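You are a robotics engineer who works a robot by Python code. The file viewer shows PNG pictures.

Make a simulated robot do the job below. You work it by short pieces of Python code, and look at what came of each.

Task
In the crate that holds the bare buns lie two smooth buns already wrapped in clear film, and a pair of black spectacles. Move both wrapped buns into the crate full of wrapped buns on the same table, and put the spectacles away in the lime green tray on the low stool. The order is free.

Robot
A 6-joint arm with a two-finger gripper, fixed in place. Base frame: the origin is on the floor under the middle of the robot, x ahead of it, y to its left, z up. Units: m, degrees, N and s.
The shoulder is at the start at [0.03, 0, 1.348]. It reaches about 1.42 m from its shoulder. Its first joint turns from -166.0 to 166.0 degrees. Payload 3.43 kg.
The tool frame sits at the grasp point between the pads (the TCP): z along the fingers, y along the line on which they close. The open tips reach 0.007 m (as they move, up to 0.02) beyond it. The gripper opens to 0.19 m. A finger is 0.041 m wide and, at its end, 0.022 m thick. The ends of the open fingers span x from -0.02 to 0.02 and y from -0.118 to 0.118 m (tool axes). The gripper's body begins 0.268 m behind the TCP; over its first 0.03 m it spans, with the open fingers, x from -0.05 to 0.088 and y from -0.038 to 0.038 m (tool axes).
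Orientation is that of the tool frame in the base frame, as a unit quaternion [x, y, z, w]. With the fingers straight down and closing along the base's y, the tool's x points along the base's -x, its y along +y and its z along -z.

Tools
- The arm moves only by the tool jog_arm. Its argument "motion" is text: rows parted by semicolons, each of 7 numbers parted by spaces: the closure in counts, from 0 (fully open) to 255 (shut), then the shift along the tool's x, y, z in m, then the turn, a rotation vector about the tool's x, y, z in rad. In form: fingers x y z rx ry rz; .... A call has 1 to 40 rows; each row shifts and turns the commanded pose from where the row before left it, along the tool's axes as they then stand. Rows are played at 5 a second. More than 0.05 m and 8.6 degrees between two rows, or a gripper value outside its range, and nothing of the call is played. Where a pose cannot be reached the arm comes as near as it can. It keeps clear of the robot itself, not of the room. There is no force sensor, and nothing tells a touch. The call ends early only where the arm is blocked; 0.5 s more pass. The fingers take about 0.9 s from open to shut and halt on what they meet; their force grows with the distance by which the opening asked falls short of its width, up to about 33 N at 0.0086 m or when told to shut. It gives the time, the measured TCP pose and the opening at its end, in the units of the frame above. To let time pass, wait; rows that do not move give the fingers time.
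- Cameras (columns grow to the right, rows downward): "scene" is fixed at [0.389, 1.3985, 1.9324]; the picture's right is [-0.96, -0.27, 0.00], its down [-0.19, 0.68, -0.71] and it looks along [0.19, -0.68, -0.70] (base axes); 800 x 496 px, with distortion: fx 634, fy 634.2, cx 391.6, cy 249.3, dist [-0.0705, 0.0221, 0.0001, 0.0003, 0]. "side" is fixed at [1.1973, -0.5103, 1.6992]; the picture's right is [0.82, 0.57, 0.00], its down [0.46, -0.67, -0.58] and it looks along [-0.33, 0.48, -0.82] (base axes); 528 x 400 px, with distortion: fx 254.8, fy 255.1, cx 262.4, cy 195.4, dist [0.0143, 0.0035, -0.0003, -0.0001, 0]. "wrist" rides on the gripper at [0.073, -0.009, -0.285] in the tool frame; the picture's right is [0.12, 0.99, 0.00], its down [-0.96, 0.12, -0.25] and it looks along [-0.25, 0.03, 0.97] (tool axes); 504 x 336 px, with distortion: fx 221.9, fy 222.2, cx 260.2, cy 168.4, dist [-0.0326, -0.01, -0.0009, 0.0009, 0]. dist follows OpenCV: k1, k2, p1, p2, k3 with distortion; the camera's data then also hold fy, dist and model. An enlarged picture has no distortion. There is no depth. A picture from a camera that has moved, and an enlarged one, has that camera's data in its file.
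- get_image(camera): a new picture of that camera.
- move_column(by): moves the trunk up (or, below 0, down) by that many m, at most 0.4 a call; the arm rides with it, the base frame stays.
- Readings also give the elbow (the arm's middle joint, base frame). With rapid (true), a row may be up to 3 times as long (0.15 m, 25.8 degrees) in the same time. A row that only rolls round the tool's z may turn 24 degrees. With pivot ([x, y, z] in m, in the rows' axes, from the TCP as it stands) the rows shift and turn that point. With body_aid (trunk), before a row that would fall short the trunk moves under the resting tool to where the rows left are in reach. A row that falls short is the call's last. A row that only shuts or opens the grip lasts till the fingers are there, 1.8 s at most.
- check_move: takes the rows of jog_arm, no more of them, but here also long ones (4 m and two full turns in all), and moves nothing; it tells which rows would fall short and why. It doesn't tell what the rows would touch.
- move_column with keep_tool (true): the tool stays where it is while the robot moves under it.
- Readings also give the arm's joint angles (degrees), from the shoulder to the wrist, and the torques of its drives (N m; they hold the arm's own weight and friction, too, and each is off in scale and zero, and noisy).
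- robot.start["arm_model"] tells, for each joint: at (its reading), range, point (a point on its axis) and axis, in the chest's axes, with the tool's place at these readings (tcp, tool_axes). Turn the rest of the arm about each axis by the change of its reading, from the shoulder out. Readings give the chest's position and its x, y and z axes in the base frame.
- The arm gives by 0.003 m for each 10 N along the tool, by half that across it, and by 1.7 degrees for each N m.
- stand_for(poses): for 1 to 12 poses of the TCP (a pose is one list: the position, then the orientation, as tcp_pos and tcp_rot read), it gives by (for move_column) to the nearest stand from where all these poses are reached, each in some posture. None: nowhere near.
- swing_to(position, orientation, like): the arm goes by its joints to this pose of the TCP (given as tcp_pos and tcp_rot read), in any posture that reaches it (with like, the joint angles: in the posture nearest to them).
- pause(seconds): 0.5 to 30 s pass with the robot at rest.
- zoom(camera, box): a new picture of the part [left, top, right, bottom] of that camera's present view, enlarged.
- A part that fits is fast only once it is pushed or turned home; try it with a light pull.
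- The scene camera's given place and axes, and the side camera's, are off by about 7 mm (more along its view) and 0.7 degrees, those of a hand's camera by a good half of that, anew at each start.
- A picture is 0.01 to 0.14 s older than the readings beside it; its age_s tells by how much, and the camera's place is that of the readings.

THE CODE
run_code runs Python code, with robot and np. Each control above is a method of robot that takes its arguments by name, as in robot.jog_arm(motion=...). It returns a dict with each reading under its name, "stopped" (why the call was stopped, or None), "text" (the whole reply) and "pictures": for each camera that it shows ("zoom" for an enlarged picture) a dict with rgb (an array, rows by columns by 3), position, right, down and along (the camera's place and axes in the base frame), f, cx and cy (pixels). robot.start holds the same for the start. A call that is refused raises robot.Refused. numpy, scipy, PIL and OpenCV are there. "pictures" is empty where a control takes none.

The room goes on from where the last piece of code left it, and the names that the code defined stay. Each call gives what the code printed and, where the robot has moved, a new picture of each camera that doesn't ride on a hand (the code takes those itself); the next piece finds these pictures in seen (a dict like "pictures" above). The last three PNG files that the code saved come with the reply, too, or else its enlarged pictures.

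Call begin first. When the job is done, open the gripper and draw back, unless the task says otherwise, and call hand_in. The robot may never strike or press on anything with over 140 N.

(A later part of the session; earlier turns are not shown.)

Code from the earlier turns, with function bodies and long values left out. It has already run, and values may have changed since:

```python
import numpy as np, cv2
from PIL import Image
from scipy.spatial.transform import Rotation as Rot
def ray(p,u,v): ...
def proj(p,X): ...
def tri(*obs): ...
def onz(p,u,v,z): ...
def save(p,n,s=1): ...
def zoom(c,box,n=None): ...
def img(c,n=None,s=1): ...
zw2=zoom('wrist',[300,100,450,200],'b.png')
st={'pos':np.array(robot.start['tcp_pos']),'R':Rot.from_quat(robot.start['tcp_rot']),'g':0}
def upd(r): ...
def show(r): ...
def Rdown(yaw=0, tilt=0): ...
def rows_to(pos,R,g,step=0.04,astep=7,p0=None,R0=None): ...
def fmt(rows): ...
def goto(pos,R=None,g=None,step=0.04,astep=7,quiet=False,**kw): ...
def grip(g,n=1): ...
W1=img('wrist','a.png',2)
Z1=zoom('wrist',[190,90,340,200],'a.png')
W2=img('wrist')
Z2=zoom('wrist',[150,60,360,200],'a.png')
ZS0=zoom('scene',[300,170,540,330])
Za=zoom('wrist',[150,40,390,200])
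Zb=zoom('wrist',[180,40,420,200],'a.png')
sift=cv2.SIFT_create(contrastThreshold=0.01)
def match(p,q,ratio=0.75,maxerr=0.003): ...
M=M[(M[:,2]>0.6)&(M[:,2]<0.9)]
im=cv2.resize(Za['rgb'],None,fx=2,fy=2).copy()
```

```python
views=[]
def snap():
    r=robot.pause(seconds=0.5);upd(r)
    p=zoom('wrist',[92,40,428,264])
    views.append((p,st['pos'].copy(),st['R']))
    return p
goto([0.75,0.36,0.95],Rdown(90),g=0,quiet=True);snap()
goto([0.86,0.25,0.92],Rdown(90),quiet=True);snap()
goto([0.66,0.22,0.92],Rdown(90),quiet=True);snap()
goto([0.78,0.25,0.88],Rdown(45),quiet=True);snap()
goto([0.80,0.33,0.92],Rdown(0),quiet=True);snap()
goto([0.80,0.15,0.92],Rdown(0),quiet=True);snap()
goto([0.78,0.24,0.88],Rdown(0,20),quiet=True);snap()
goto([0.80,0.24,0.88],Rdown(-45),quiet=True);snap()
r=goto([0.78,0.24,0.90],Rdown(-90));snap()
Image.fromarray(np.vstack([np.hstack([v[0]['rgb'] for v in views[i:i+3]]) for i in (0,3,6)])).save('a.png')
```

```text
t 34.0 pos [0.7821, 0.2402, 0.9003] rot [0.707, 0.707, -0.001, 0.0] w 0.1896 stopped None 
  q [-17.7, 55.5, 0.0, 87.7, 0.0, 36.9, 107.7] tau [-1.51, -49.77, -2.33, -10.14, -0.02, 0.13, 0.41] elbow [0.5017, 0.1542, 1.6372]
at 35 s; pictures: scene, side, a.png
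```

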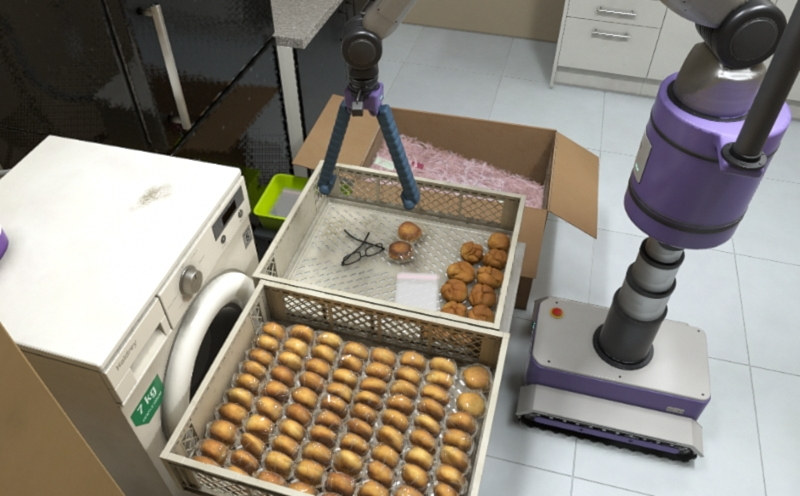

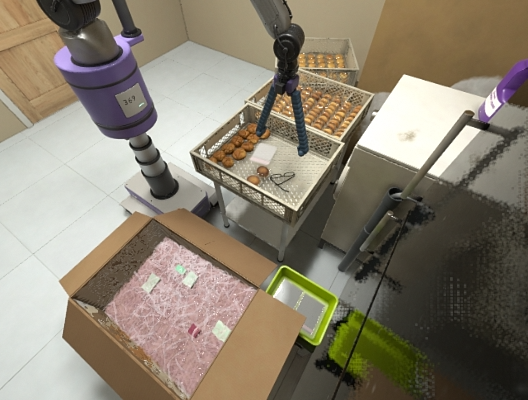

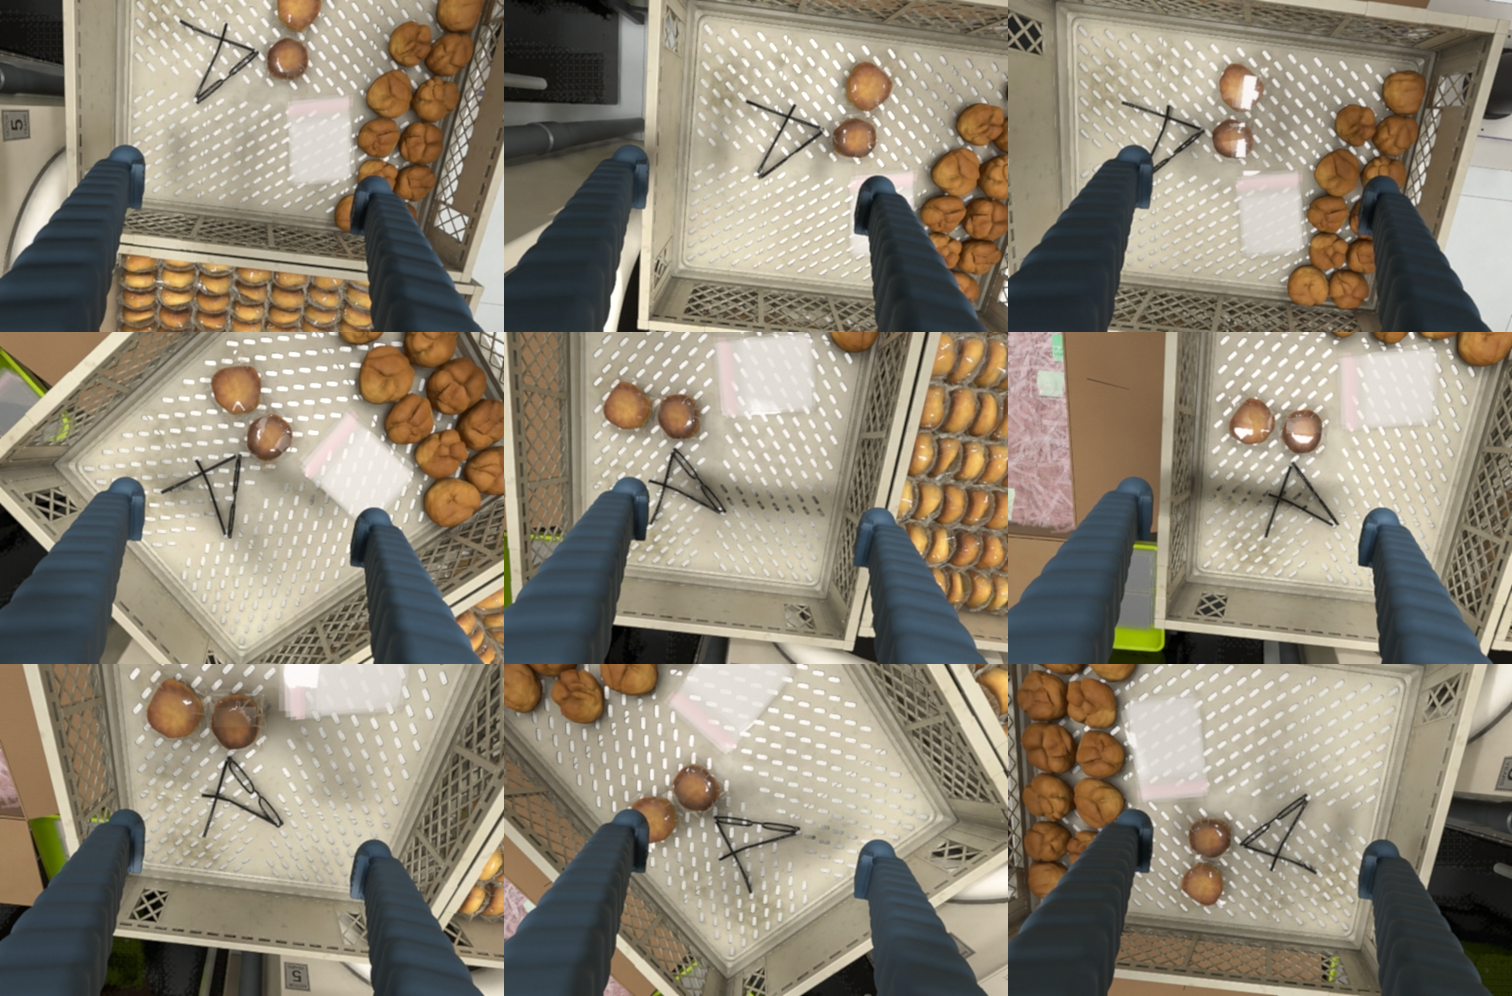

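```python
from scipy.optimize import least_squares
def corr(p,Rt,x):
    q=dict(p);dR=Rt*Rot.from_rotvec(x[3:6])*Rt.inv()
    q['position']=np.array(p['position'])+Rt.apply(x[:3])
    for k in('right','down','along'): q[k]=dR.apply(np.array(p[k]))
    return q
X0,X1,Y0,Y1=0.55,0.98,0.05,0.46
def ortho(p,z,res=0.001,box=(X0,X1,Y0,Y1)):
    xs=np.arange(box[0],box[1],res);ys=np.arange(box[2],box[3],res)
    G=np.stack([*np.meshgrid(xs,ys,indexing='ij'),np.full((len(xs),len(ys)),z)],-1).reshape(-1,3)
    uv=proj(p,G).reshape(len(xs),len(ys),2).astype(np.float32)
    return cv2.remap(p['rgb'],uv[...,0],uv[...,1],cv2.INTER_CUBIC)
def fit(x,z):
    ps=[corr(p,Rt,x) for p,_,Rt in views]
    O=[ortho(p,z) for p in ps];G=[cv2.cvtColor(o,cv2.COLOR_RGB2GRAY).astype(np.float32) for o in O]
    obs=[]
    for i in range(len(O)):
      for j in range(i+1,len(O)):
        for a in range(40,O[0].shape[0]-40,40):
          for b in range(40,O[0].shape[1]-40,40):
            T=G[i][a-20:a+20,b-20:b+20];S=G[j][a-29:a+29,b-29:b+29]
            if T.min()<110 or S.min()<110 or T.std()<5: continue
            c=cv2.matchTemplate(S,T,cv2.TM_CCOEFF_NORMED);_,mv,_,(u,v)=cv2.minMaxLoc(c)
            if mv<0.75 or not(0<u<18 and 0<v<18): continue
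            du=0.5*(c[v,u-1]-c[v,u+1])/(c[v,u-1]-2*c[v,u]+c[v,u+1]);dv=0.5*(c[v-1,u]-c[v+1,u])/(c[v-1,u]-2*c[v,u]+c[v+1,u])
            P=[X0+a*.001,Y0+b*.001,z];Q=[P[0]+(v+dv-9)*.001,P[1]+(u+du-9)*.001,z]
            obs.append((i,j,*proj(ps[i],P)[0],*proj(ps[j],Q)[0]))
    obs=np.array(obs)
    def res(y):
        ps=[corr(p,Rt,y[:6]) for p,_,Rt in views]
        def bp(idx,uv):
            out=np.zeros((len(idx),2))
            for k,p in enumerate(ps):
                m=idx==k
                r=np.outer((uv[m,0]-p['cx'])/p['f'],p['right'])+np.outer((uv[m,1]-p['cy'])/p['f'],p['down'])+p['along']
                out[m]=(p['position']+r*((y[6]-p['position'][2])/r[:,2])[:,None])[:,:2]
            return out
        e=(bp(obs[:,0],obs[:,2:4])-bp(obs[:,1],obs[:,4:6])).ravel()*1000
        return np.r_[e,y[:3]/0.004*3,y[3:6]/0.007*3]
    s=least_squares(res,np.r_[x,z],loss='soft_l1',x_scale=0.01)
    print(len(obs),s.x.round(4),np.median(abs(s.fun)),np.median(abs(res(np.r_[x,z]))))
    return s.x[:6],s.x[6],O
x,z=np.zeros(6),0.675
for it in range(3): x,z,O=fit(x,z)
HE=x;ZF=z
Image.fromarray(np.vstack([np.hstack(O[i:i+3]) for i in (0,3,6)])).save('a.png')
```

```text
656 [-0.0016  0.0022  0.002  -0.0016 -0.0014 -0.0018  0.6683] 0.5959058275695761 2.5893193802611068
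677 [-1.400e-03  2.900e-03  2.100e-03 -5.000e-04 -1.800e-03 -1.800e-03
  6.679e-01] 0.6003492745800254 0.6032376446144516
678 [-1.300e-03  2.800e-03  2.200e-03 -6.000e-04 -2.000e-03 -1.800e-03
  6.679e-01] 0.5905051890743584 0.5862842638934551
at 35 s; pictures: a.png
```

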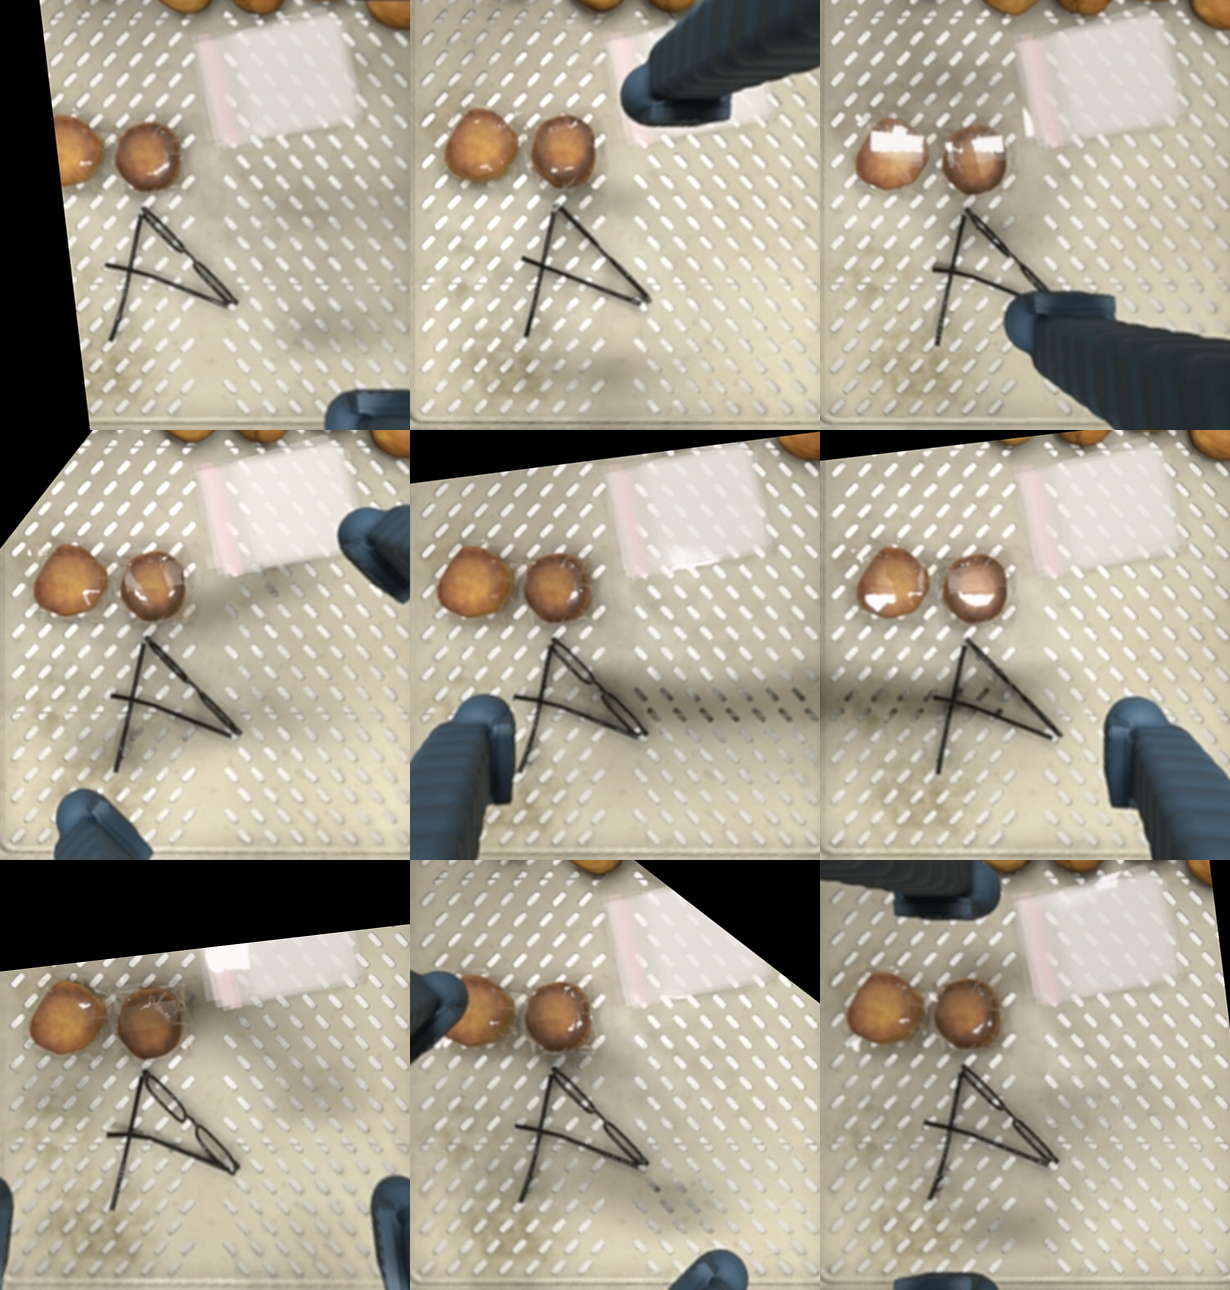

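```python
def wz(box,n=None):
    return corr(zoom('wrist',box,n),st['R'],HE)
V=[corr(p,Rt,HE) for p,_,Rt in views]
def bunc(P):
    out=[]
    for p in V[1:7]+V[8:]:
        o=ortho(p,0.69,0.0005,(P[0]-.045,P[0]+.045,P[1]-.042,P[1]+.042))
        h=cv2.cvtColor(o,cv2.COLOR_RGB2HSV);m=((h[...,1]>70)&(h[...,0]<25)).astype(np.uint8)
        c=max(cv2.findContours(m,cv2.RETR_EXTERNAL,cv2.CHAIN_APPROX_NONE)[0],key=cv2.contourArea)
        hull=cv2.convexHull(c);mo=cv2.moments(hull);x,y,w,hh=cv2.boundingRect(hull)
        out.append([P[0]-.045+mo['m01']/mo['m00']*.0005,P[1]-.042+mo['m10']/mo['m00']*.0005,hh*.0005,w*.0005])
    return np.median(out,0).round(4)
A=bunc([0.70,0.12]);B=bunc([0.706,0.202]);print(A,B)
def cnt(w): return int(round(255*(1-w/0.19)))
r=goto([A[0],A[1],0.88],Rdown(-90),g=cnt(0.105))
r=goto([A[0],A[1],0.76],Rdown(-90),step=0.03)
p=wz([170,80,350,200],'a.png')
print(proj(p,[[A[0],A[1],0.69],st['pos']]))
zoom('scene',[340,150,480,270],'b.png')
```

```text
[0.704  0.1239 0.071  0.0725] [0.7079 0.2028 0.0685 0.063 ]
t 35.8 pos [0.7078, 0.1237, 0.8786] rot [0.706, 0.708, 0.005, -0.002] w 0.1052 stopped None 
  q [-10.0, 51.0, 0.0, 105.5, 1.2, 23.0, 98.8] tau [2.19, -44.54, -2.01, -8.66, 0.08, -0.09, 0.15] elbow [0.4948, 0.0855, 1.6712]
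t 37.2 pos [0.7007, 0.123, 0.7615] rot [0.71, 0.704, -0.004, 0.0] w 0.1052 stopped None 
  q [-10.6, 61.5, 0.0, 102.7, -1.1, 16.1, 102.0] tau [-2.33, -47.89, -2.13, -6.35, -0.12, 0.15, 0.22] elbow [0.5443, 0.0959, 1.5826]
[[256.16051544 207.4680883 ]
 [249.02854753 237.82186656]]
at 37 s; pictures: scene, side, a.png, b.png
```

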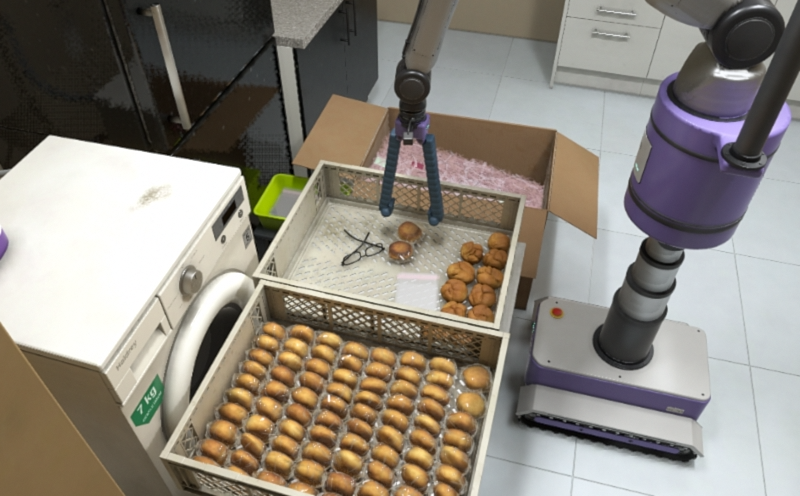

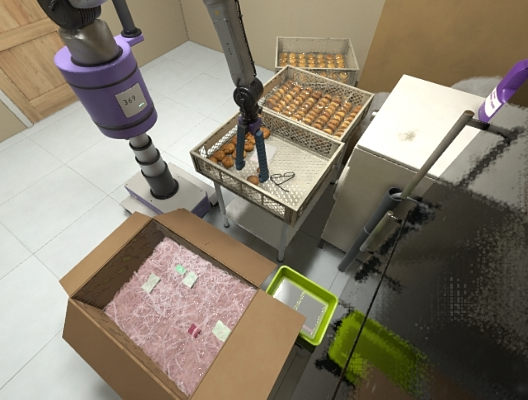

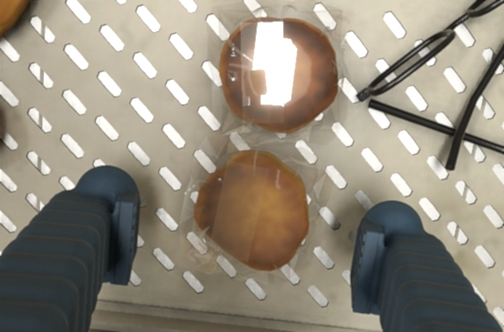

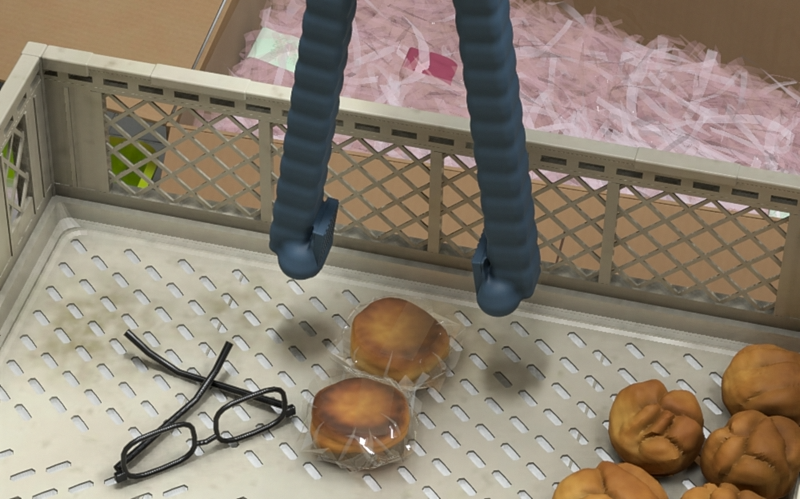

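```python
r=robot.pause(seconds=0.5);upd(r);show(r)
cmd={'pos':st['pos'].copy(),'R':st['R']}
def go(pos,R=None,g=None,step=0.04,astep=7,quiet=False,**kw):
    R=cmd['R'] if R is None else R
    if g is not None: st['g']=g
    rows=rows_to(pos,R,st['g'],step,astep,cmd['pos'],cmd['R'])
    for i in range(0,len(rows),40):
        r=robot.jog_arm(motion=fmt(rows[i:i+40]),**kw);upd(r)
        if r['stopped']:
            print('STOPPED',r['text']);cmd['pos']=st['pos'].copy();cmd['R']=st['R'];return r
    cmd['pos']=np.array(pos,float);cmd['R']=R
    if not quiet: show(r)
    return r
r=go([A[0],A[1],0.725],Rdown(-90),step=0.015)
r=go([A[0],A[1],0.704],step=0.008)
p=wz([170,100,350,220],'a.png')
zoom('scene',[360,195,460,265],'b.png')
zoom('side',[220,150,300,210],'c.png')
```

```text
t 37.7 pos [0.7003, 0.1227, 0.7617] rot [0.709, 0.705, -0.004, 0.001] w 0.1052 stopped None 
  q [-10.5, 61.5, 0.0, 102.8, -1.1, 16.0, 101.9] tau [-1.59, -47.5, -1.97, -6.17, -0.23, 0.08, 0.44] elbow [0.5425, 0.0965, 1.5815]
t 38.7 pos [0.7027, 0.1238, 0.7249] rot [0.705, 0.709, -0.002, 0.001] w 0.1052 stopped None 
  q [-10.6, 65.1, 0.0, 100.8, -1.2, 14.3, 101.5] tau [-1.6, -48.79, -0.67, -6.01, -0.06, 0.15, 0.23] elbow [0.5576, 0.0953, 1.5465]
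t 39.7 pos [0.7051, 0.1237, 0.7051] rot [0.705, 0.709, -0.002, 0.001] w 0.1052 stopped None 
  q [-10.6, 67.0, 0.0, 99.6, -1.2, 13.6, 101.4] tau [-1.12, -49.86, -2.11, -4.49, 0.05, 0.14, 0.32] elbow [0.562, 0.0949, 1.5304]
at 40 s; pictures: scene, side, a.png, b.png, c.png
```

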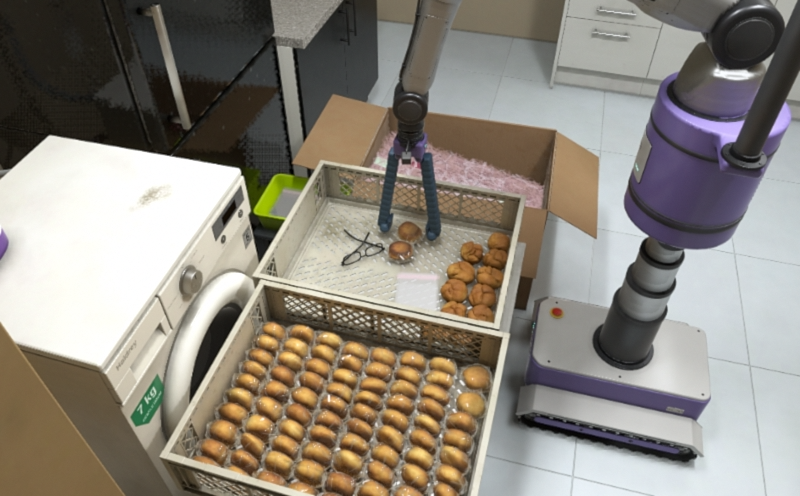

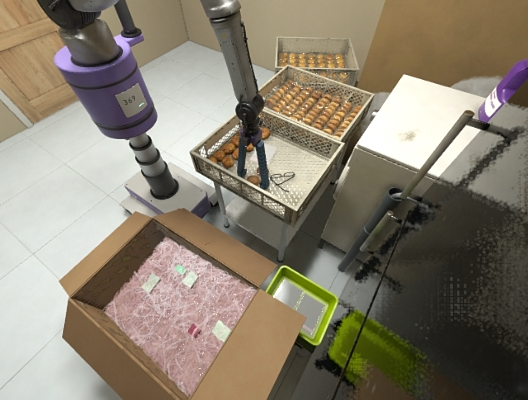

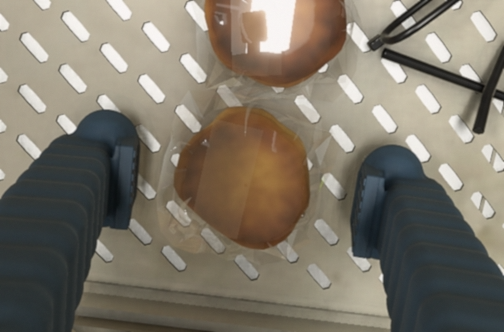

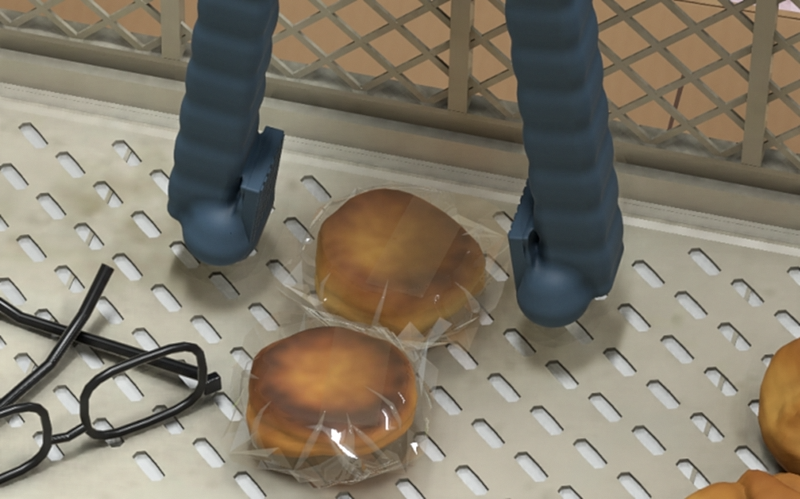

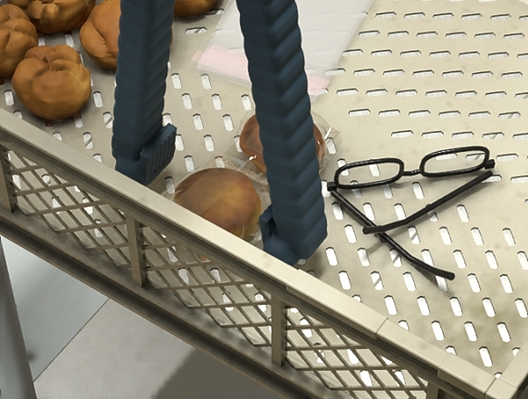

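```python
r=go([A[0]-0.0015,A[1],0.694],step=0.005)
def close_soft(w0,wmin,short=0.0025,dc=5):
    g=cnt(w0)
    while True:
        st['g']=g
        r=robot.jog_arm(motion=fmt([[g,0,0,0,0,0,0]]));upd(r)
        ask=0.19*(1-g/255);print(g,round(ask,4),r['grip_width'],r['tcp_pos'],r['joint torques'])
        if r['grip_width']-ask>short or ask<wmin or g>=255: return r
        g=min(255,g+dc)
r=close_soft(0.084,0.062,0.0015)
p=wz([170,100,350,220],'a.png')
zoom('scene',[360,195,460,265],'b.png')
```

```text
t 40.6 pos [0.7021, 0.1234, 0.6937] rot [0.705, 0.709, -0.002, 0.001] w 0.1052 stopped None 
  q [-10.7, 67.9, 0.0, 99.5, -1.3, 12.8, 101.6] tau [-1.12, -50.18, -2.45, -3.94, -0.03, -0.13, 0.34] elbow [0.5655, 0.1013, 1.5208]
142 0.0842 0.0839 [0.702, 0.1235, 0.6934] [-1.22, -49.42, -1.64, -5.45, -0.19, 0.15, 0.28]
147 0.0805 0.0804 [0.7025, 0.1233, 0.694] [-2.09, -48.36, -1.1, -5.03, -0.13, 0.19, 0.32]
152 0.0767 0.0765 [0.7023, 0.1235, 0.694] [-1.73, -48.48, -2.51, -5.56, 0.11, 0.09, 0.34]
157 0.073 0.0724 [0.7006, 0.1236, 0.6943] [-1.0, -50.23, -1.92, -5.32, 0.03, 0.08, 0.22]
162 0.0693 0.0693 [0.701, 0.1234, 0.6938] [-0.21, -48.65, -1.44, -5.22, -0.09, 0.22, 0.23]
167 0.0656 0.0657 [0.7007, 0.1232, 0.6941] [-1.4, -48.71, -2.27, -4.9, -0.19, 0.16, 0.27]
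172 0.0618 0.0629 [0.7009, 0.1235, 0.694] [-1.4, -49.08, -1.59, -3.79, 0.05, 0.09, 0.34]
at 45 s; pictures: scene, side, a.png, b.png
```

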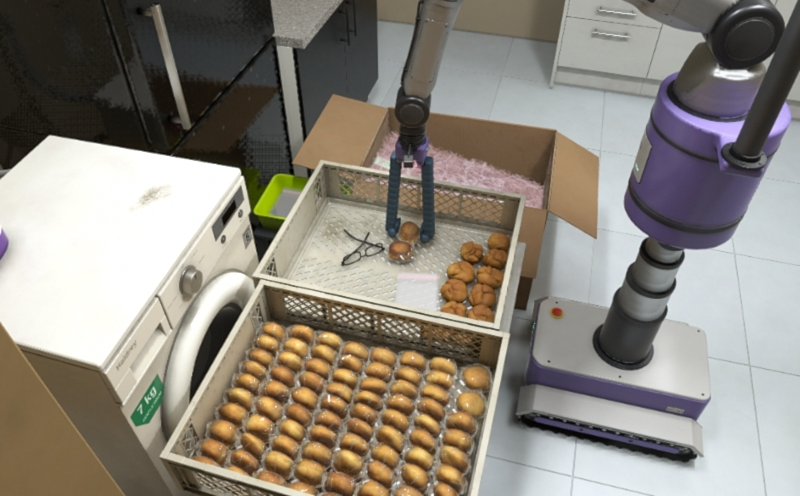

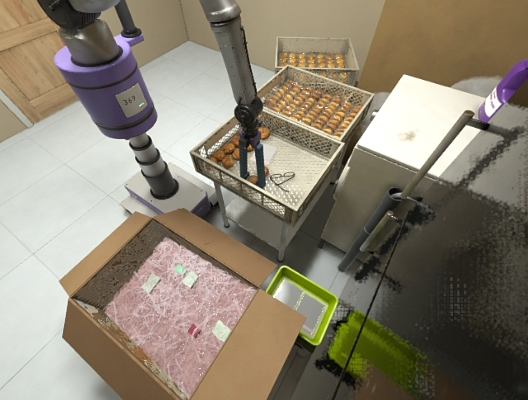

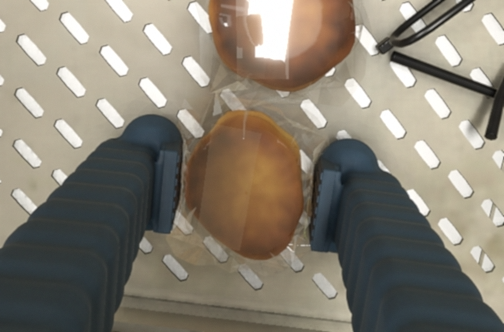

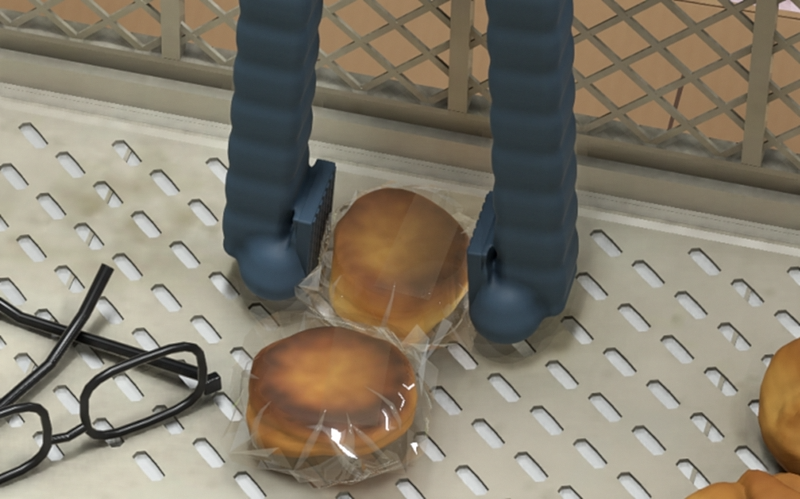

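```python
r=go([A[0]-0.0015,A[1],0.74],step=0.012)
p=wz([170,100,350,220],'a.png')
zoom('scene',[360,175,460,265],'b.png')
```

```text
t 48.6 pos [0.7014, 0.1231, 0.7372] rot [0.705, 0.709, -0.003, -0.001] w 0.0674 stopped None 
  q [-10.4, 63.7, 0.0, 101.7, 0.0, 14.9, 100.0] tau [-0.14, -47.22, -1.23, -6.05, 0.05, -0.07, 0.15] elbow [0.5534, 0.0965, 1.5597]
at 49 s; pictures: scene, side, a.png, b.png
```

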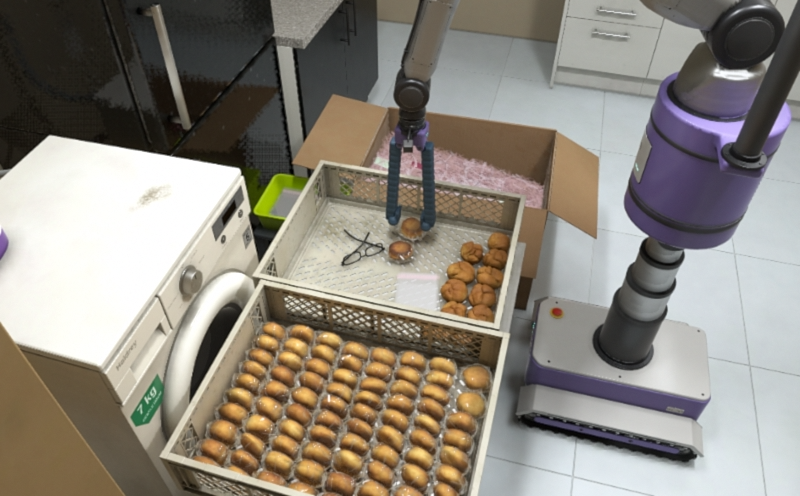

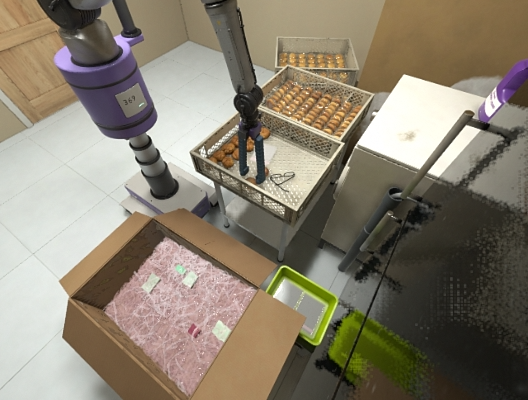

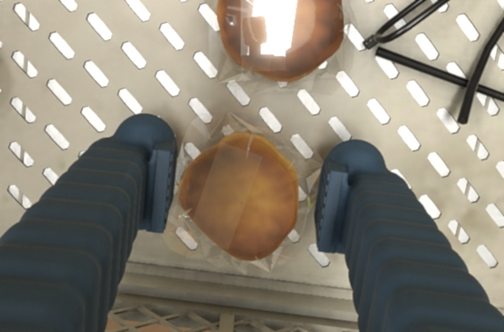

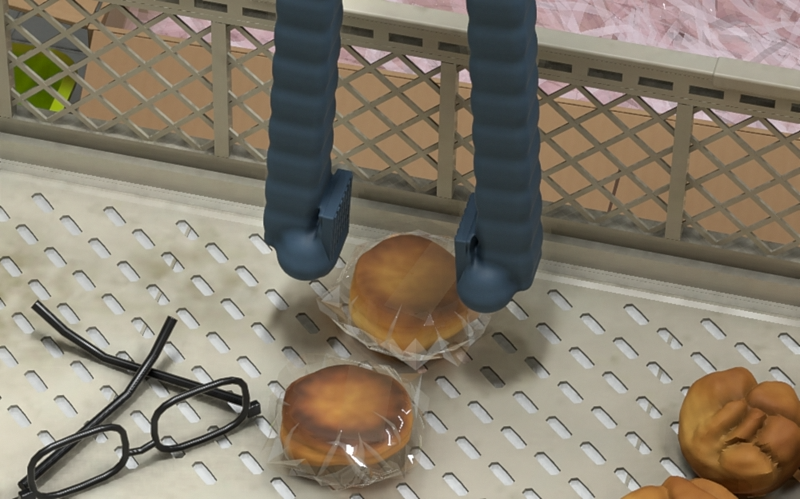

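```python
print(r['text'])
r=robot.pause(seconds=0.5);upd(r);show(r)
p=wz([190,120,330,213],'a.png')
zs=zoom('scene',[370,200,450,250],'b.png')
zd=zoom('side',[230,155,285,197],'c.png')
```

```text
t: 48.6
tcp_pos: [0.7014, 0.1231, 0.7372]
tcp_rot: [0.705, 0.709, -0.003, -0.001]
grip_width: 0.0674
joint angles: [-10.4, 63.7, 0.0, 101.7, 0.0, 14.9, 100.0]
joint torques: [-0.14, -47.22, -1.23, -6.05, 0.05, -0.07, 0.15]
elbow: [0.5534, 0.0965, 1.5597]
joints allow a turn about the tool's z of: [70.0, -270.0]
trunk travel left (down, up): [-0.325, 0.115]
chest position: [0.0016, 0.0005, 1.3455]
chest axes: [[1.0, 0.0, -0.0012], [0.0, 1.0, 0.0], [0.0012, 0.0, 1.0]]
t 49.2 pos [0.7014, 0.1231, 0.7372] rot [0.705, 0.709, -0.001, -0.001] w 0.0617 stopped None 
  q [-10.4, 63.7, 0.0, 101.8, 0.0, 14.7, 100.0] tau [-0.89, -48.63, -1.23, -5.02, -0.18, 0.01, 0.19] elbow [0.5534, 0.0965, 1.5597]
at 49 s; pictures: scene, side, a.png, b.png, c.png
```

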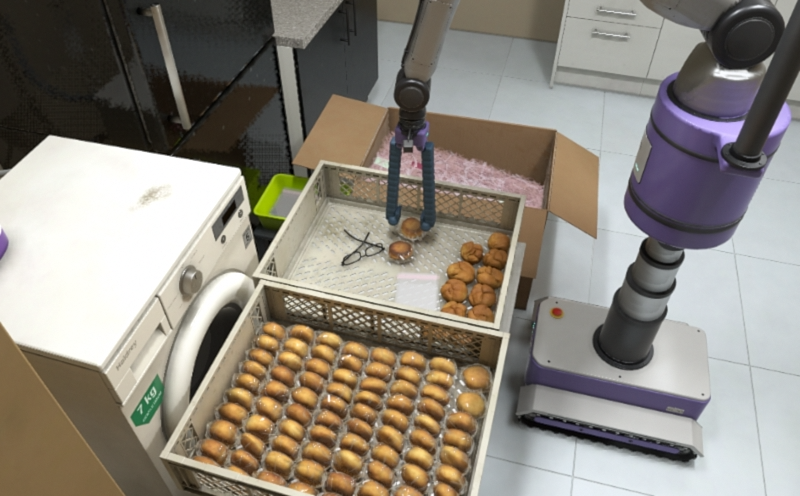

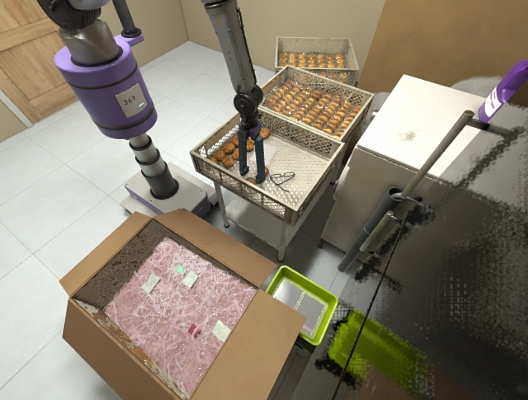

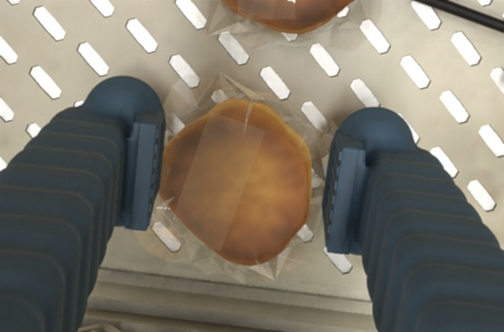

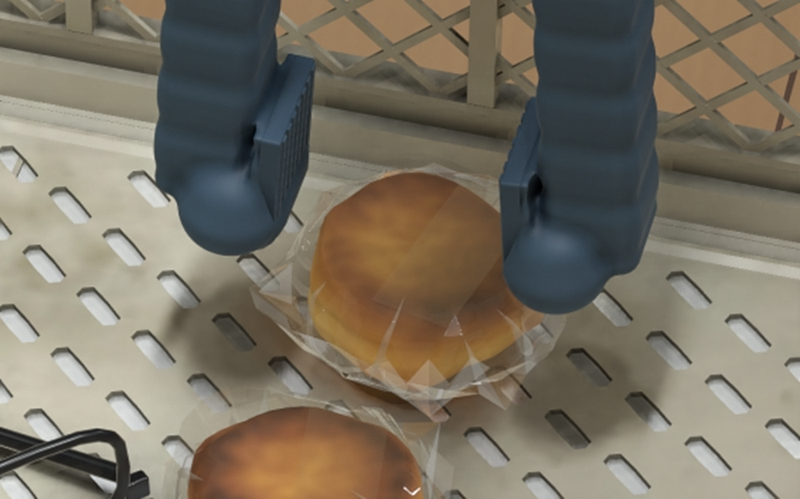

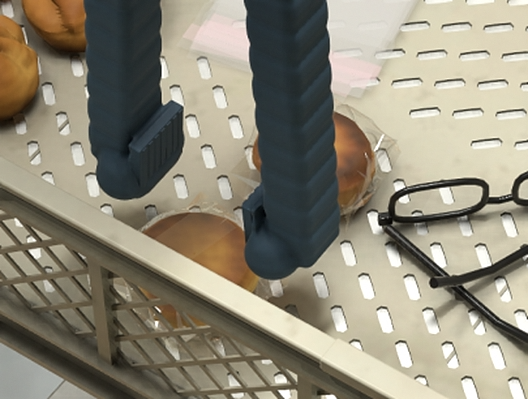

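```python
r=grip(cnt(0.11))
r=go([A[0],A[1]+0.03,0.80],step=0.02)
p=wz([190,100,330,193],'a.png')
zs=zoom('scene',[370,200,450,250],'b.png')
zd=zoom('side',[230,155,285,197],'c.png')
```

```text
t 50.0 pos [0.7009, 0.1228, 0.7376] rot [0.705, 0.709, -0.002, -0.001] w 0.1101 stopped None 
  q [-10.4, 63.7, 0.0, 101.8, 0.0, 14.8, 99.9] tau [-1.39, -48.52, -1.54, -5.88, -0.19, 0.14, 0.36] elbow [0.5532, 0.0965, 1.5621]
t 51.3 pos [0.7046, 0.1549, 0.7986] rot [0.705, 0.709, -0.003, -0.001] w 0.1101 stopped None 
  q [-12.9, 58.5, 0.0, 102.4, -0.2, 19.3, 102.7] tau [-1.45, -46.59, -1.27, -7.99, -0.15, 0.15, 0.2] elbow [0.5243, 0.1138, 1.6058]
at 51 s; pictures: scene, side, a.png, b.png, c.png
```

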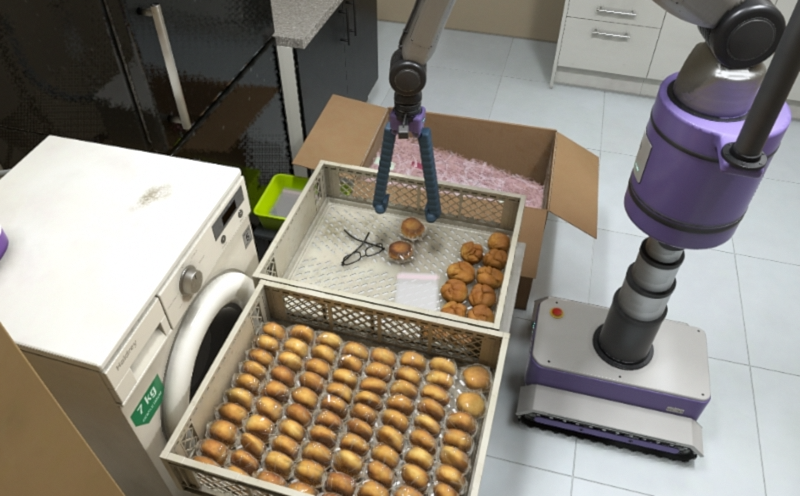

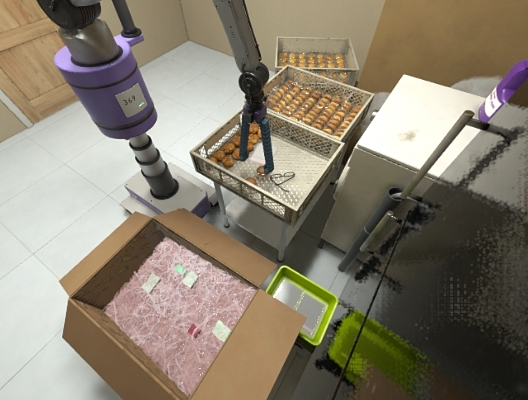

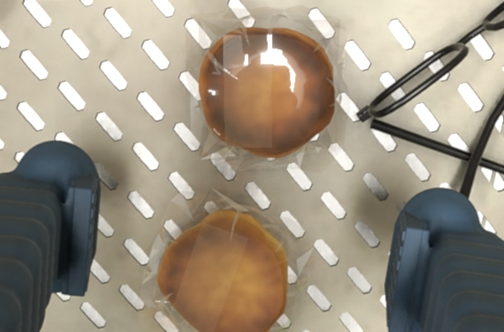

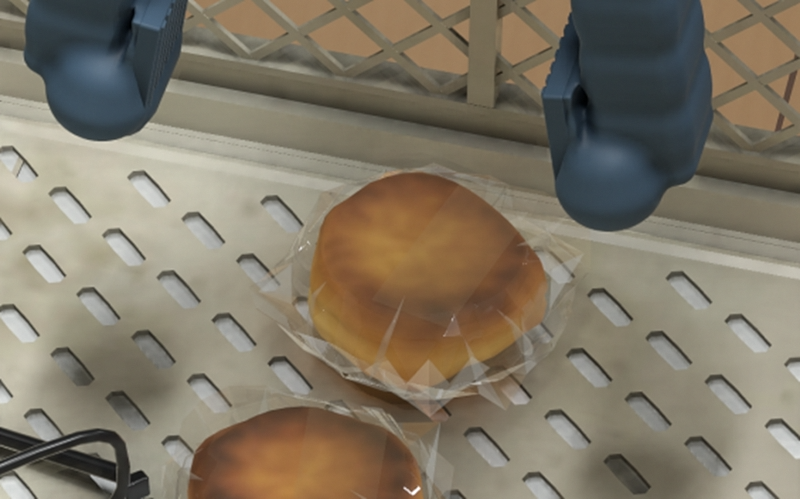

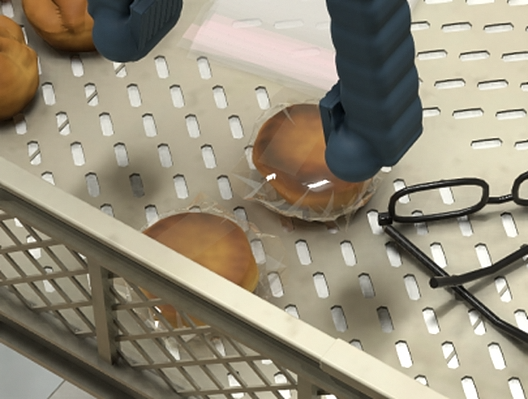

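```python
def bun1(p,P,z=0.69):
    o=ortho(p,z,0.0005,(P[0]-.047,P[0]+.047,P[1]-.045,P[1]+.045))
    h=cv2.cvtColor(o,cv2.COLOR_RGB2HSV);m=((h[...,1]>90)&(h[...,0]<25)).astype(np.uint8)
    c=max(cv2.findContours(m,cv2.RETR_EXTERNAL,cv2.CHAIN_APPROX_NONE)[0],key=cv2.contourArea)
    hull=cv2.convexHull(c);mo=cv2.moments(hull);x,y,w,hh=cv2.boundingRect(hull)
    return np.array([P[0]-.047+mo['m01']/mo['m00']*.0005,P[1]-.045+mo['m10']/mo['m00']*.0005,hh*.0005,w*.0005]).round(4)
p=wz([170,100,350,220])
A=bun1(p,[0.697,0.112]);print(A)
r=go([A[0],A[1],0.75],step=0.02)
p=wz([170,100,350,220]);A=bun1(p,A);print(A)
r=go([A[0],A[1],0.71],step=0.015)
r=go([A[0],A[1],0.693],step=0.006)
p=wz([170,100,350,220],'a.png')
zs=zoom('scene',[370,200,450,250],'b.png')
```

```text
[0.701  0.1038 0.0695 0.0745]
t 52.6 pos [0.7014, 0.1042, 0.7482] rot [0.704, 0.71, -0.003, -0.002] w 0.1101 stopped None 
  q [-8.7, 62.7, 0.0, 102.5, 0.2, 15.1, 98.1] tau [-1.47, -48.07, -1.53, -5.48, 0.06, -0.04, 0.38] elbow [0.5534, 0.0791, 1.5677]
[0.7    0.1026 0.0695 0.0745]
t 53.6 pos [0.7003, 0.102, 0.71] rot [0.704, 0.71, -0.004, -0.002] w 0.1101 stopped None 
  q [-8.6, 66.3, 0.0, 100.8, 0.0, 13.4, 98.2] tau [-1.31, -49.36, -2.93, -3.83, -0.16, 0.16, 0.36] elbow [0.5653, 0.084, 1.5367]
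t 54.6 pos [0.6984, 0.1013, 0.6908] rot [0.704, 0.71, -0.003, -0.002] w 0.1101 stopped None 
  q [-8.6, 68.0, 0.0, 100.1, 0.0, 12.2, 98.2] tau [-1.06, -49.42, -2.41, -5.6, -0.24, 0.0, 0.43] elbow [0.5696, 0.0825, 1.5211]
at 55 s; pictures: scene, side, a.png, b.png
```

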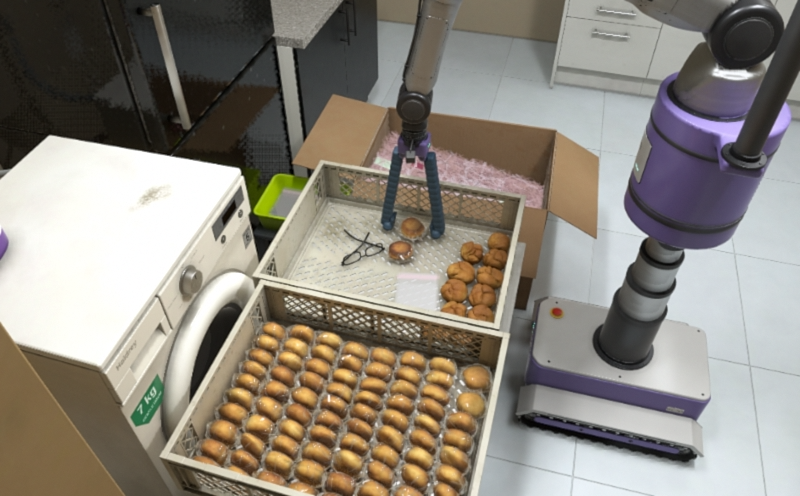

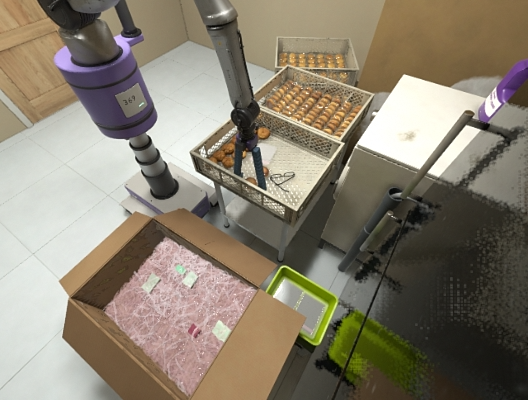

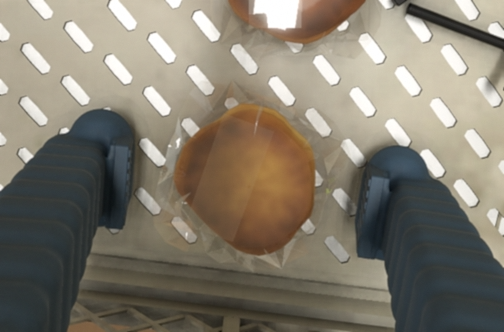

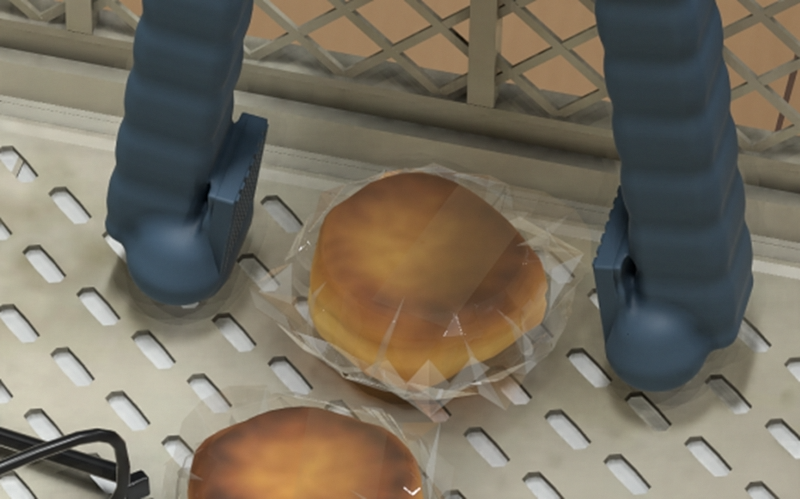

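```python
def g1(g):
    st['g']=g
    r=robot.jog_arm(motion=fmt([[g,0,0,0,0,0,0]]));upd(r)
    print('g',g,round(0.19*(1-g/255),4),'t',r['t'],r['grip_width'],r['tcp_pos']);return r
def pw(s=0.5):
    r=robot.pause(seconds=s);upd(r);print(' pause t',r['t'],r['grip_width'],r['tcp_pos']);return r
for g in (142,152,162,172): g1(g)
for i in range(4): pw()
p=wz([170,100,350,220],'a.png')
g1(172)
for i in range(4): pw()
p=wz([170,100,350,220],'b.png')
zs=zoom('scene',[370,200,450,250],'c.png')
```

```text
g 142 0.0842 t 55.1 0.0843 [0.6986, 0.102, 0.691]
g 152 0.0767 t 60.3 0.0769 [0.6981, 0.1024, 0.6906]
g 162 0.0693 t 61.2 0.0686 [0.6983, 0.1021, 0.6902]
g 172 0.0618 t 61.8 0.0615 [0.6982, 0.1019, 0.6906]
 pause t 62.4 0.0615 [0.6981, 0.1019, 0.6906]
 pause t 62.9 0.0615 [0.6981, 0.1019, 0.6906]
 pause t 63.4 0.0615 [0.6981, 0.1019, 0.6906]
 pause t 64.0 0.0615 [0.6981, 0.1019, 0.6906]
g 172 0.0618 t 64.4 0.0615 [0.6981, 0.1019, 0.6906]
 pause t 64.9 0.0615 [0.6981, 0.1019, 0.6906]
 pause t 65.5 0.0615 [0.6981, 0.1019, 0.6906]
 pause t 66.0 0.0615 [0.6981, 0.1019, 0.6906]
 pause t 66.5 0.0615 [0.6981, 0.1019, 0.6906]
at 67 s; pictures: scene, side, a.png, b.png, c.png
```

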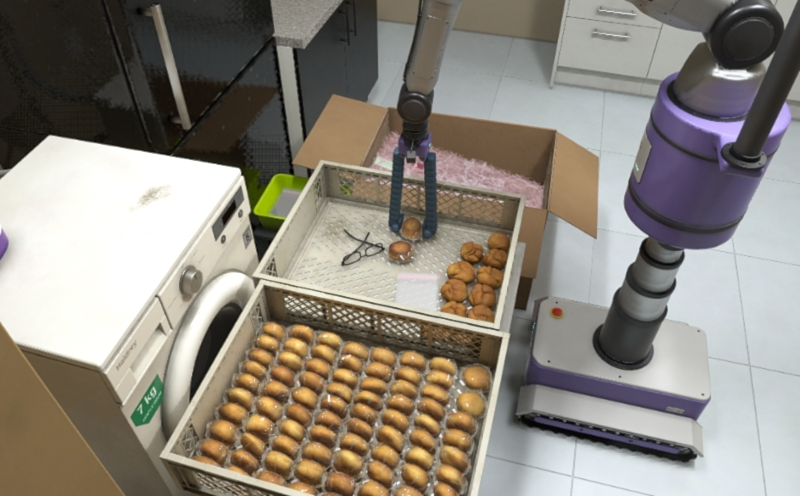

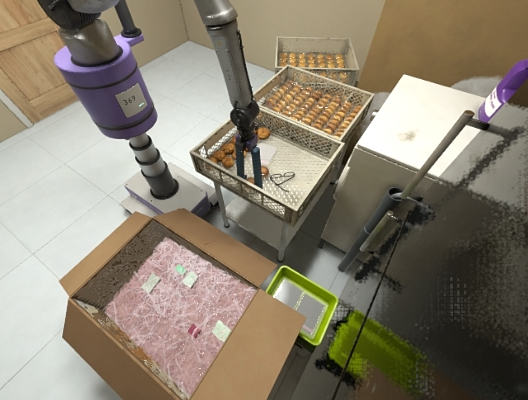

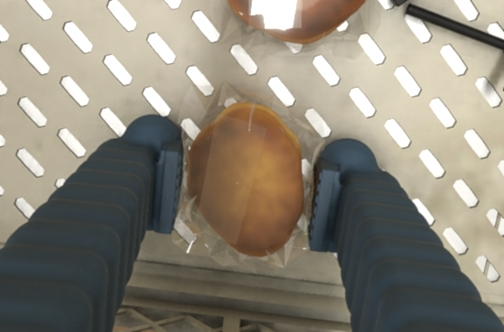

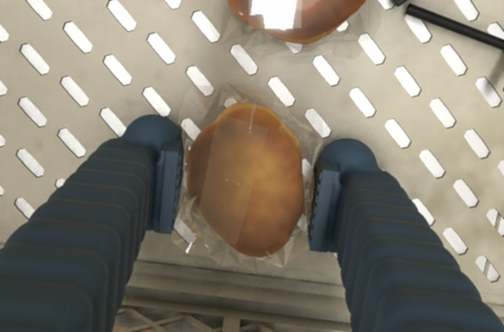

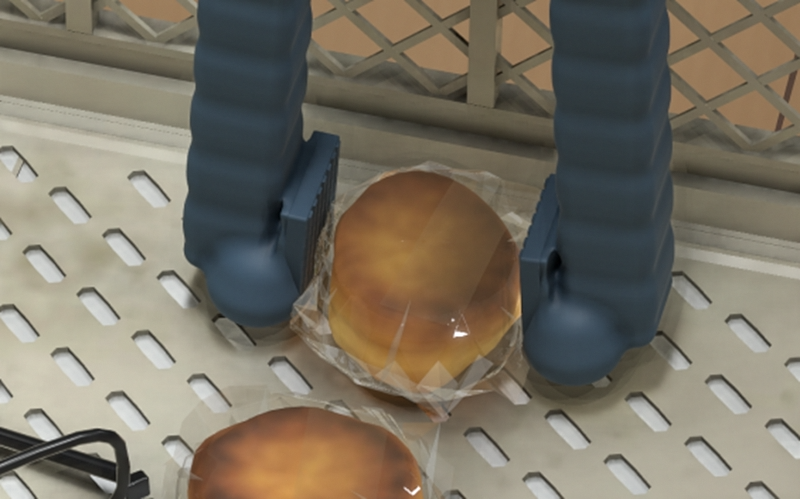

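```python
for g in (177,182):
    g1(g);r=pw()
    if r['grip_width']-0.19*(1-g/255)>0.0008: break
pw()
p=wz([170,100,350,220],'a.png')
zs=zoom('scene',[370,200,450,250],'c.png')
```

```text
g 177 0.0581 t 67.2 0.059 [0.6979, 0.1012, 0.6909]
 pause t 67.8 0.059 [0.698, 0.1013, 0.6909]
 pause t 68.3 0.059 [0.6979, 0.1013, 0.6908]
at 68 s; pictures: scene, side, a.png, c.png
```

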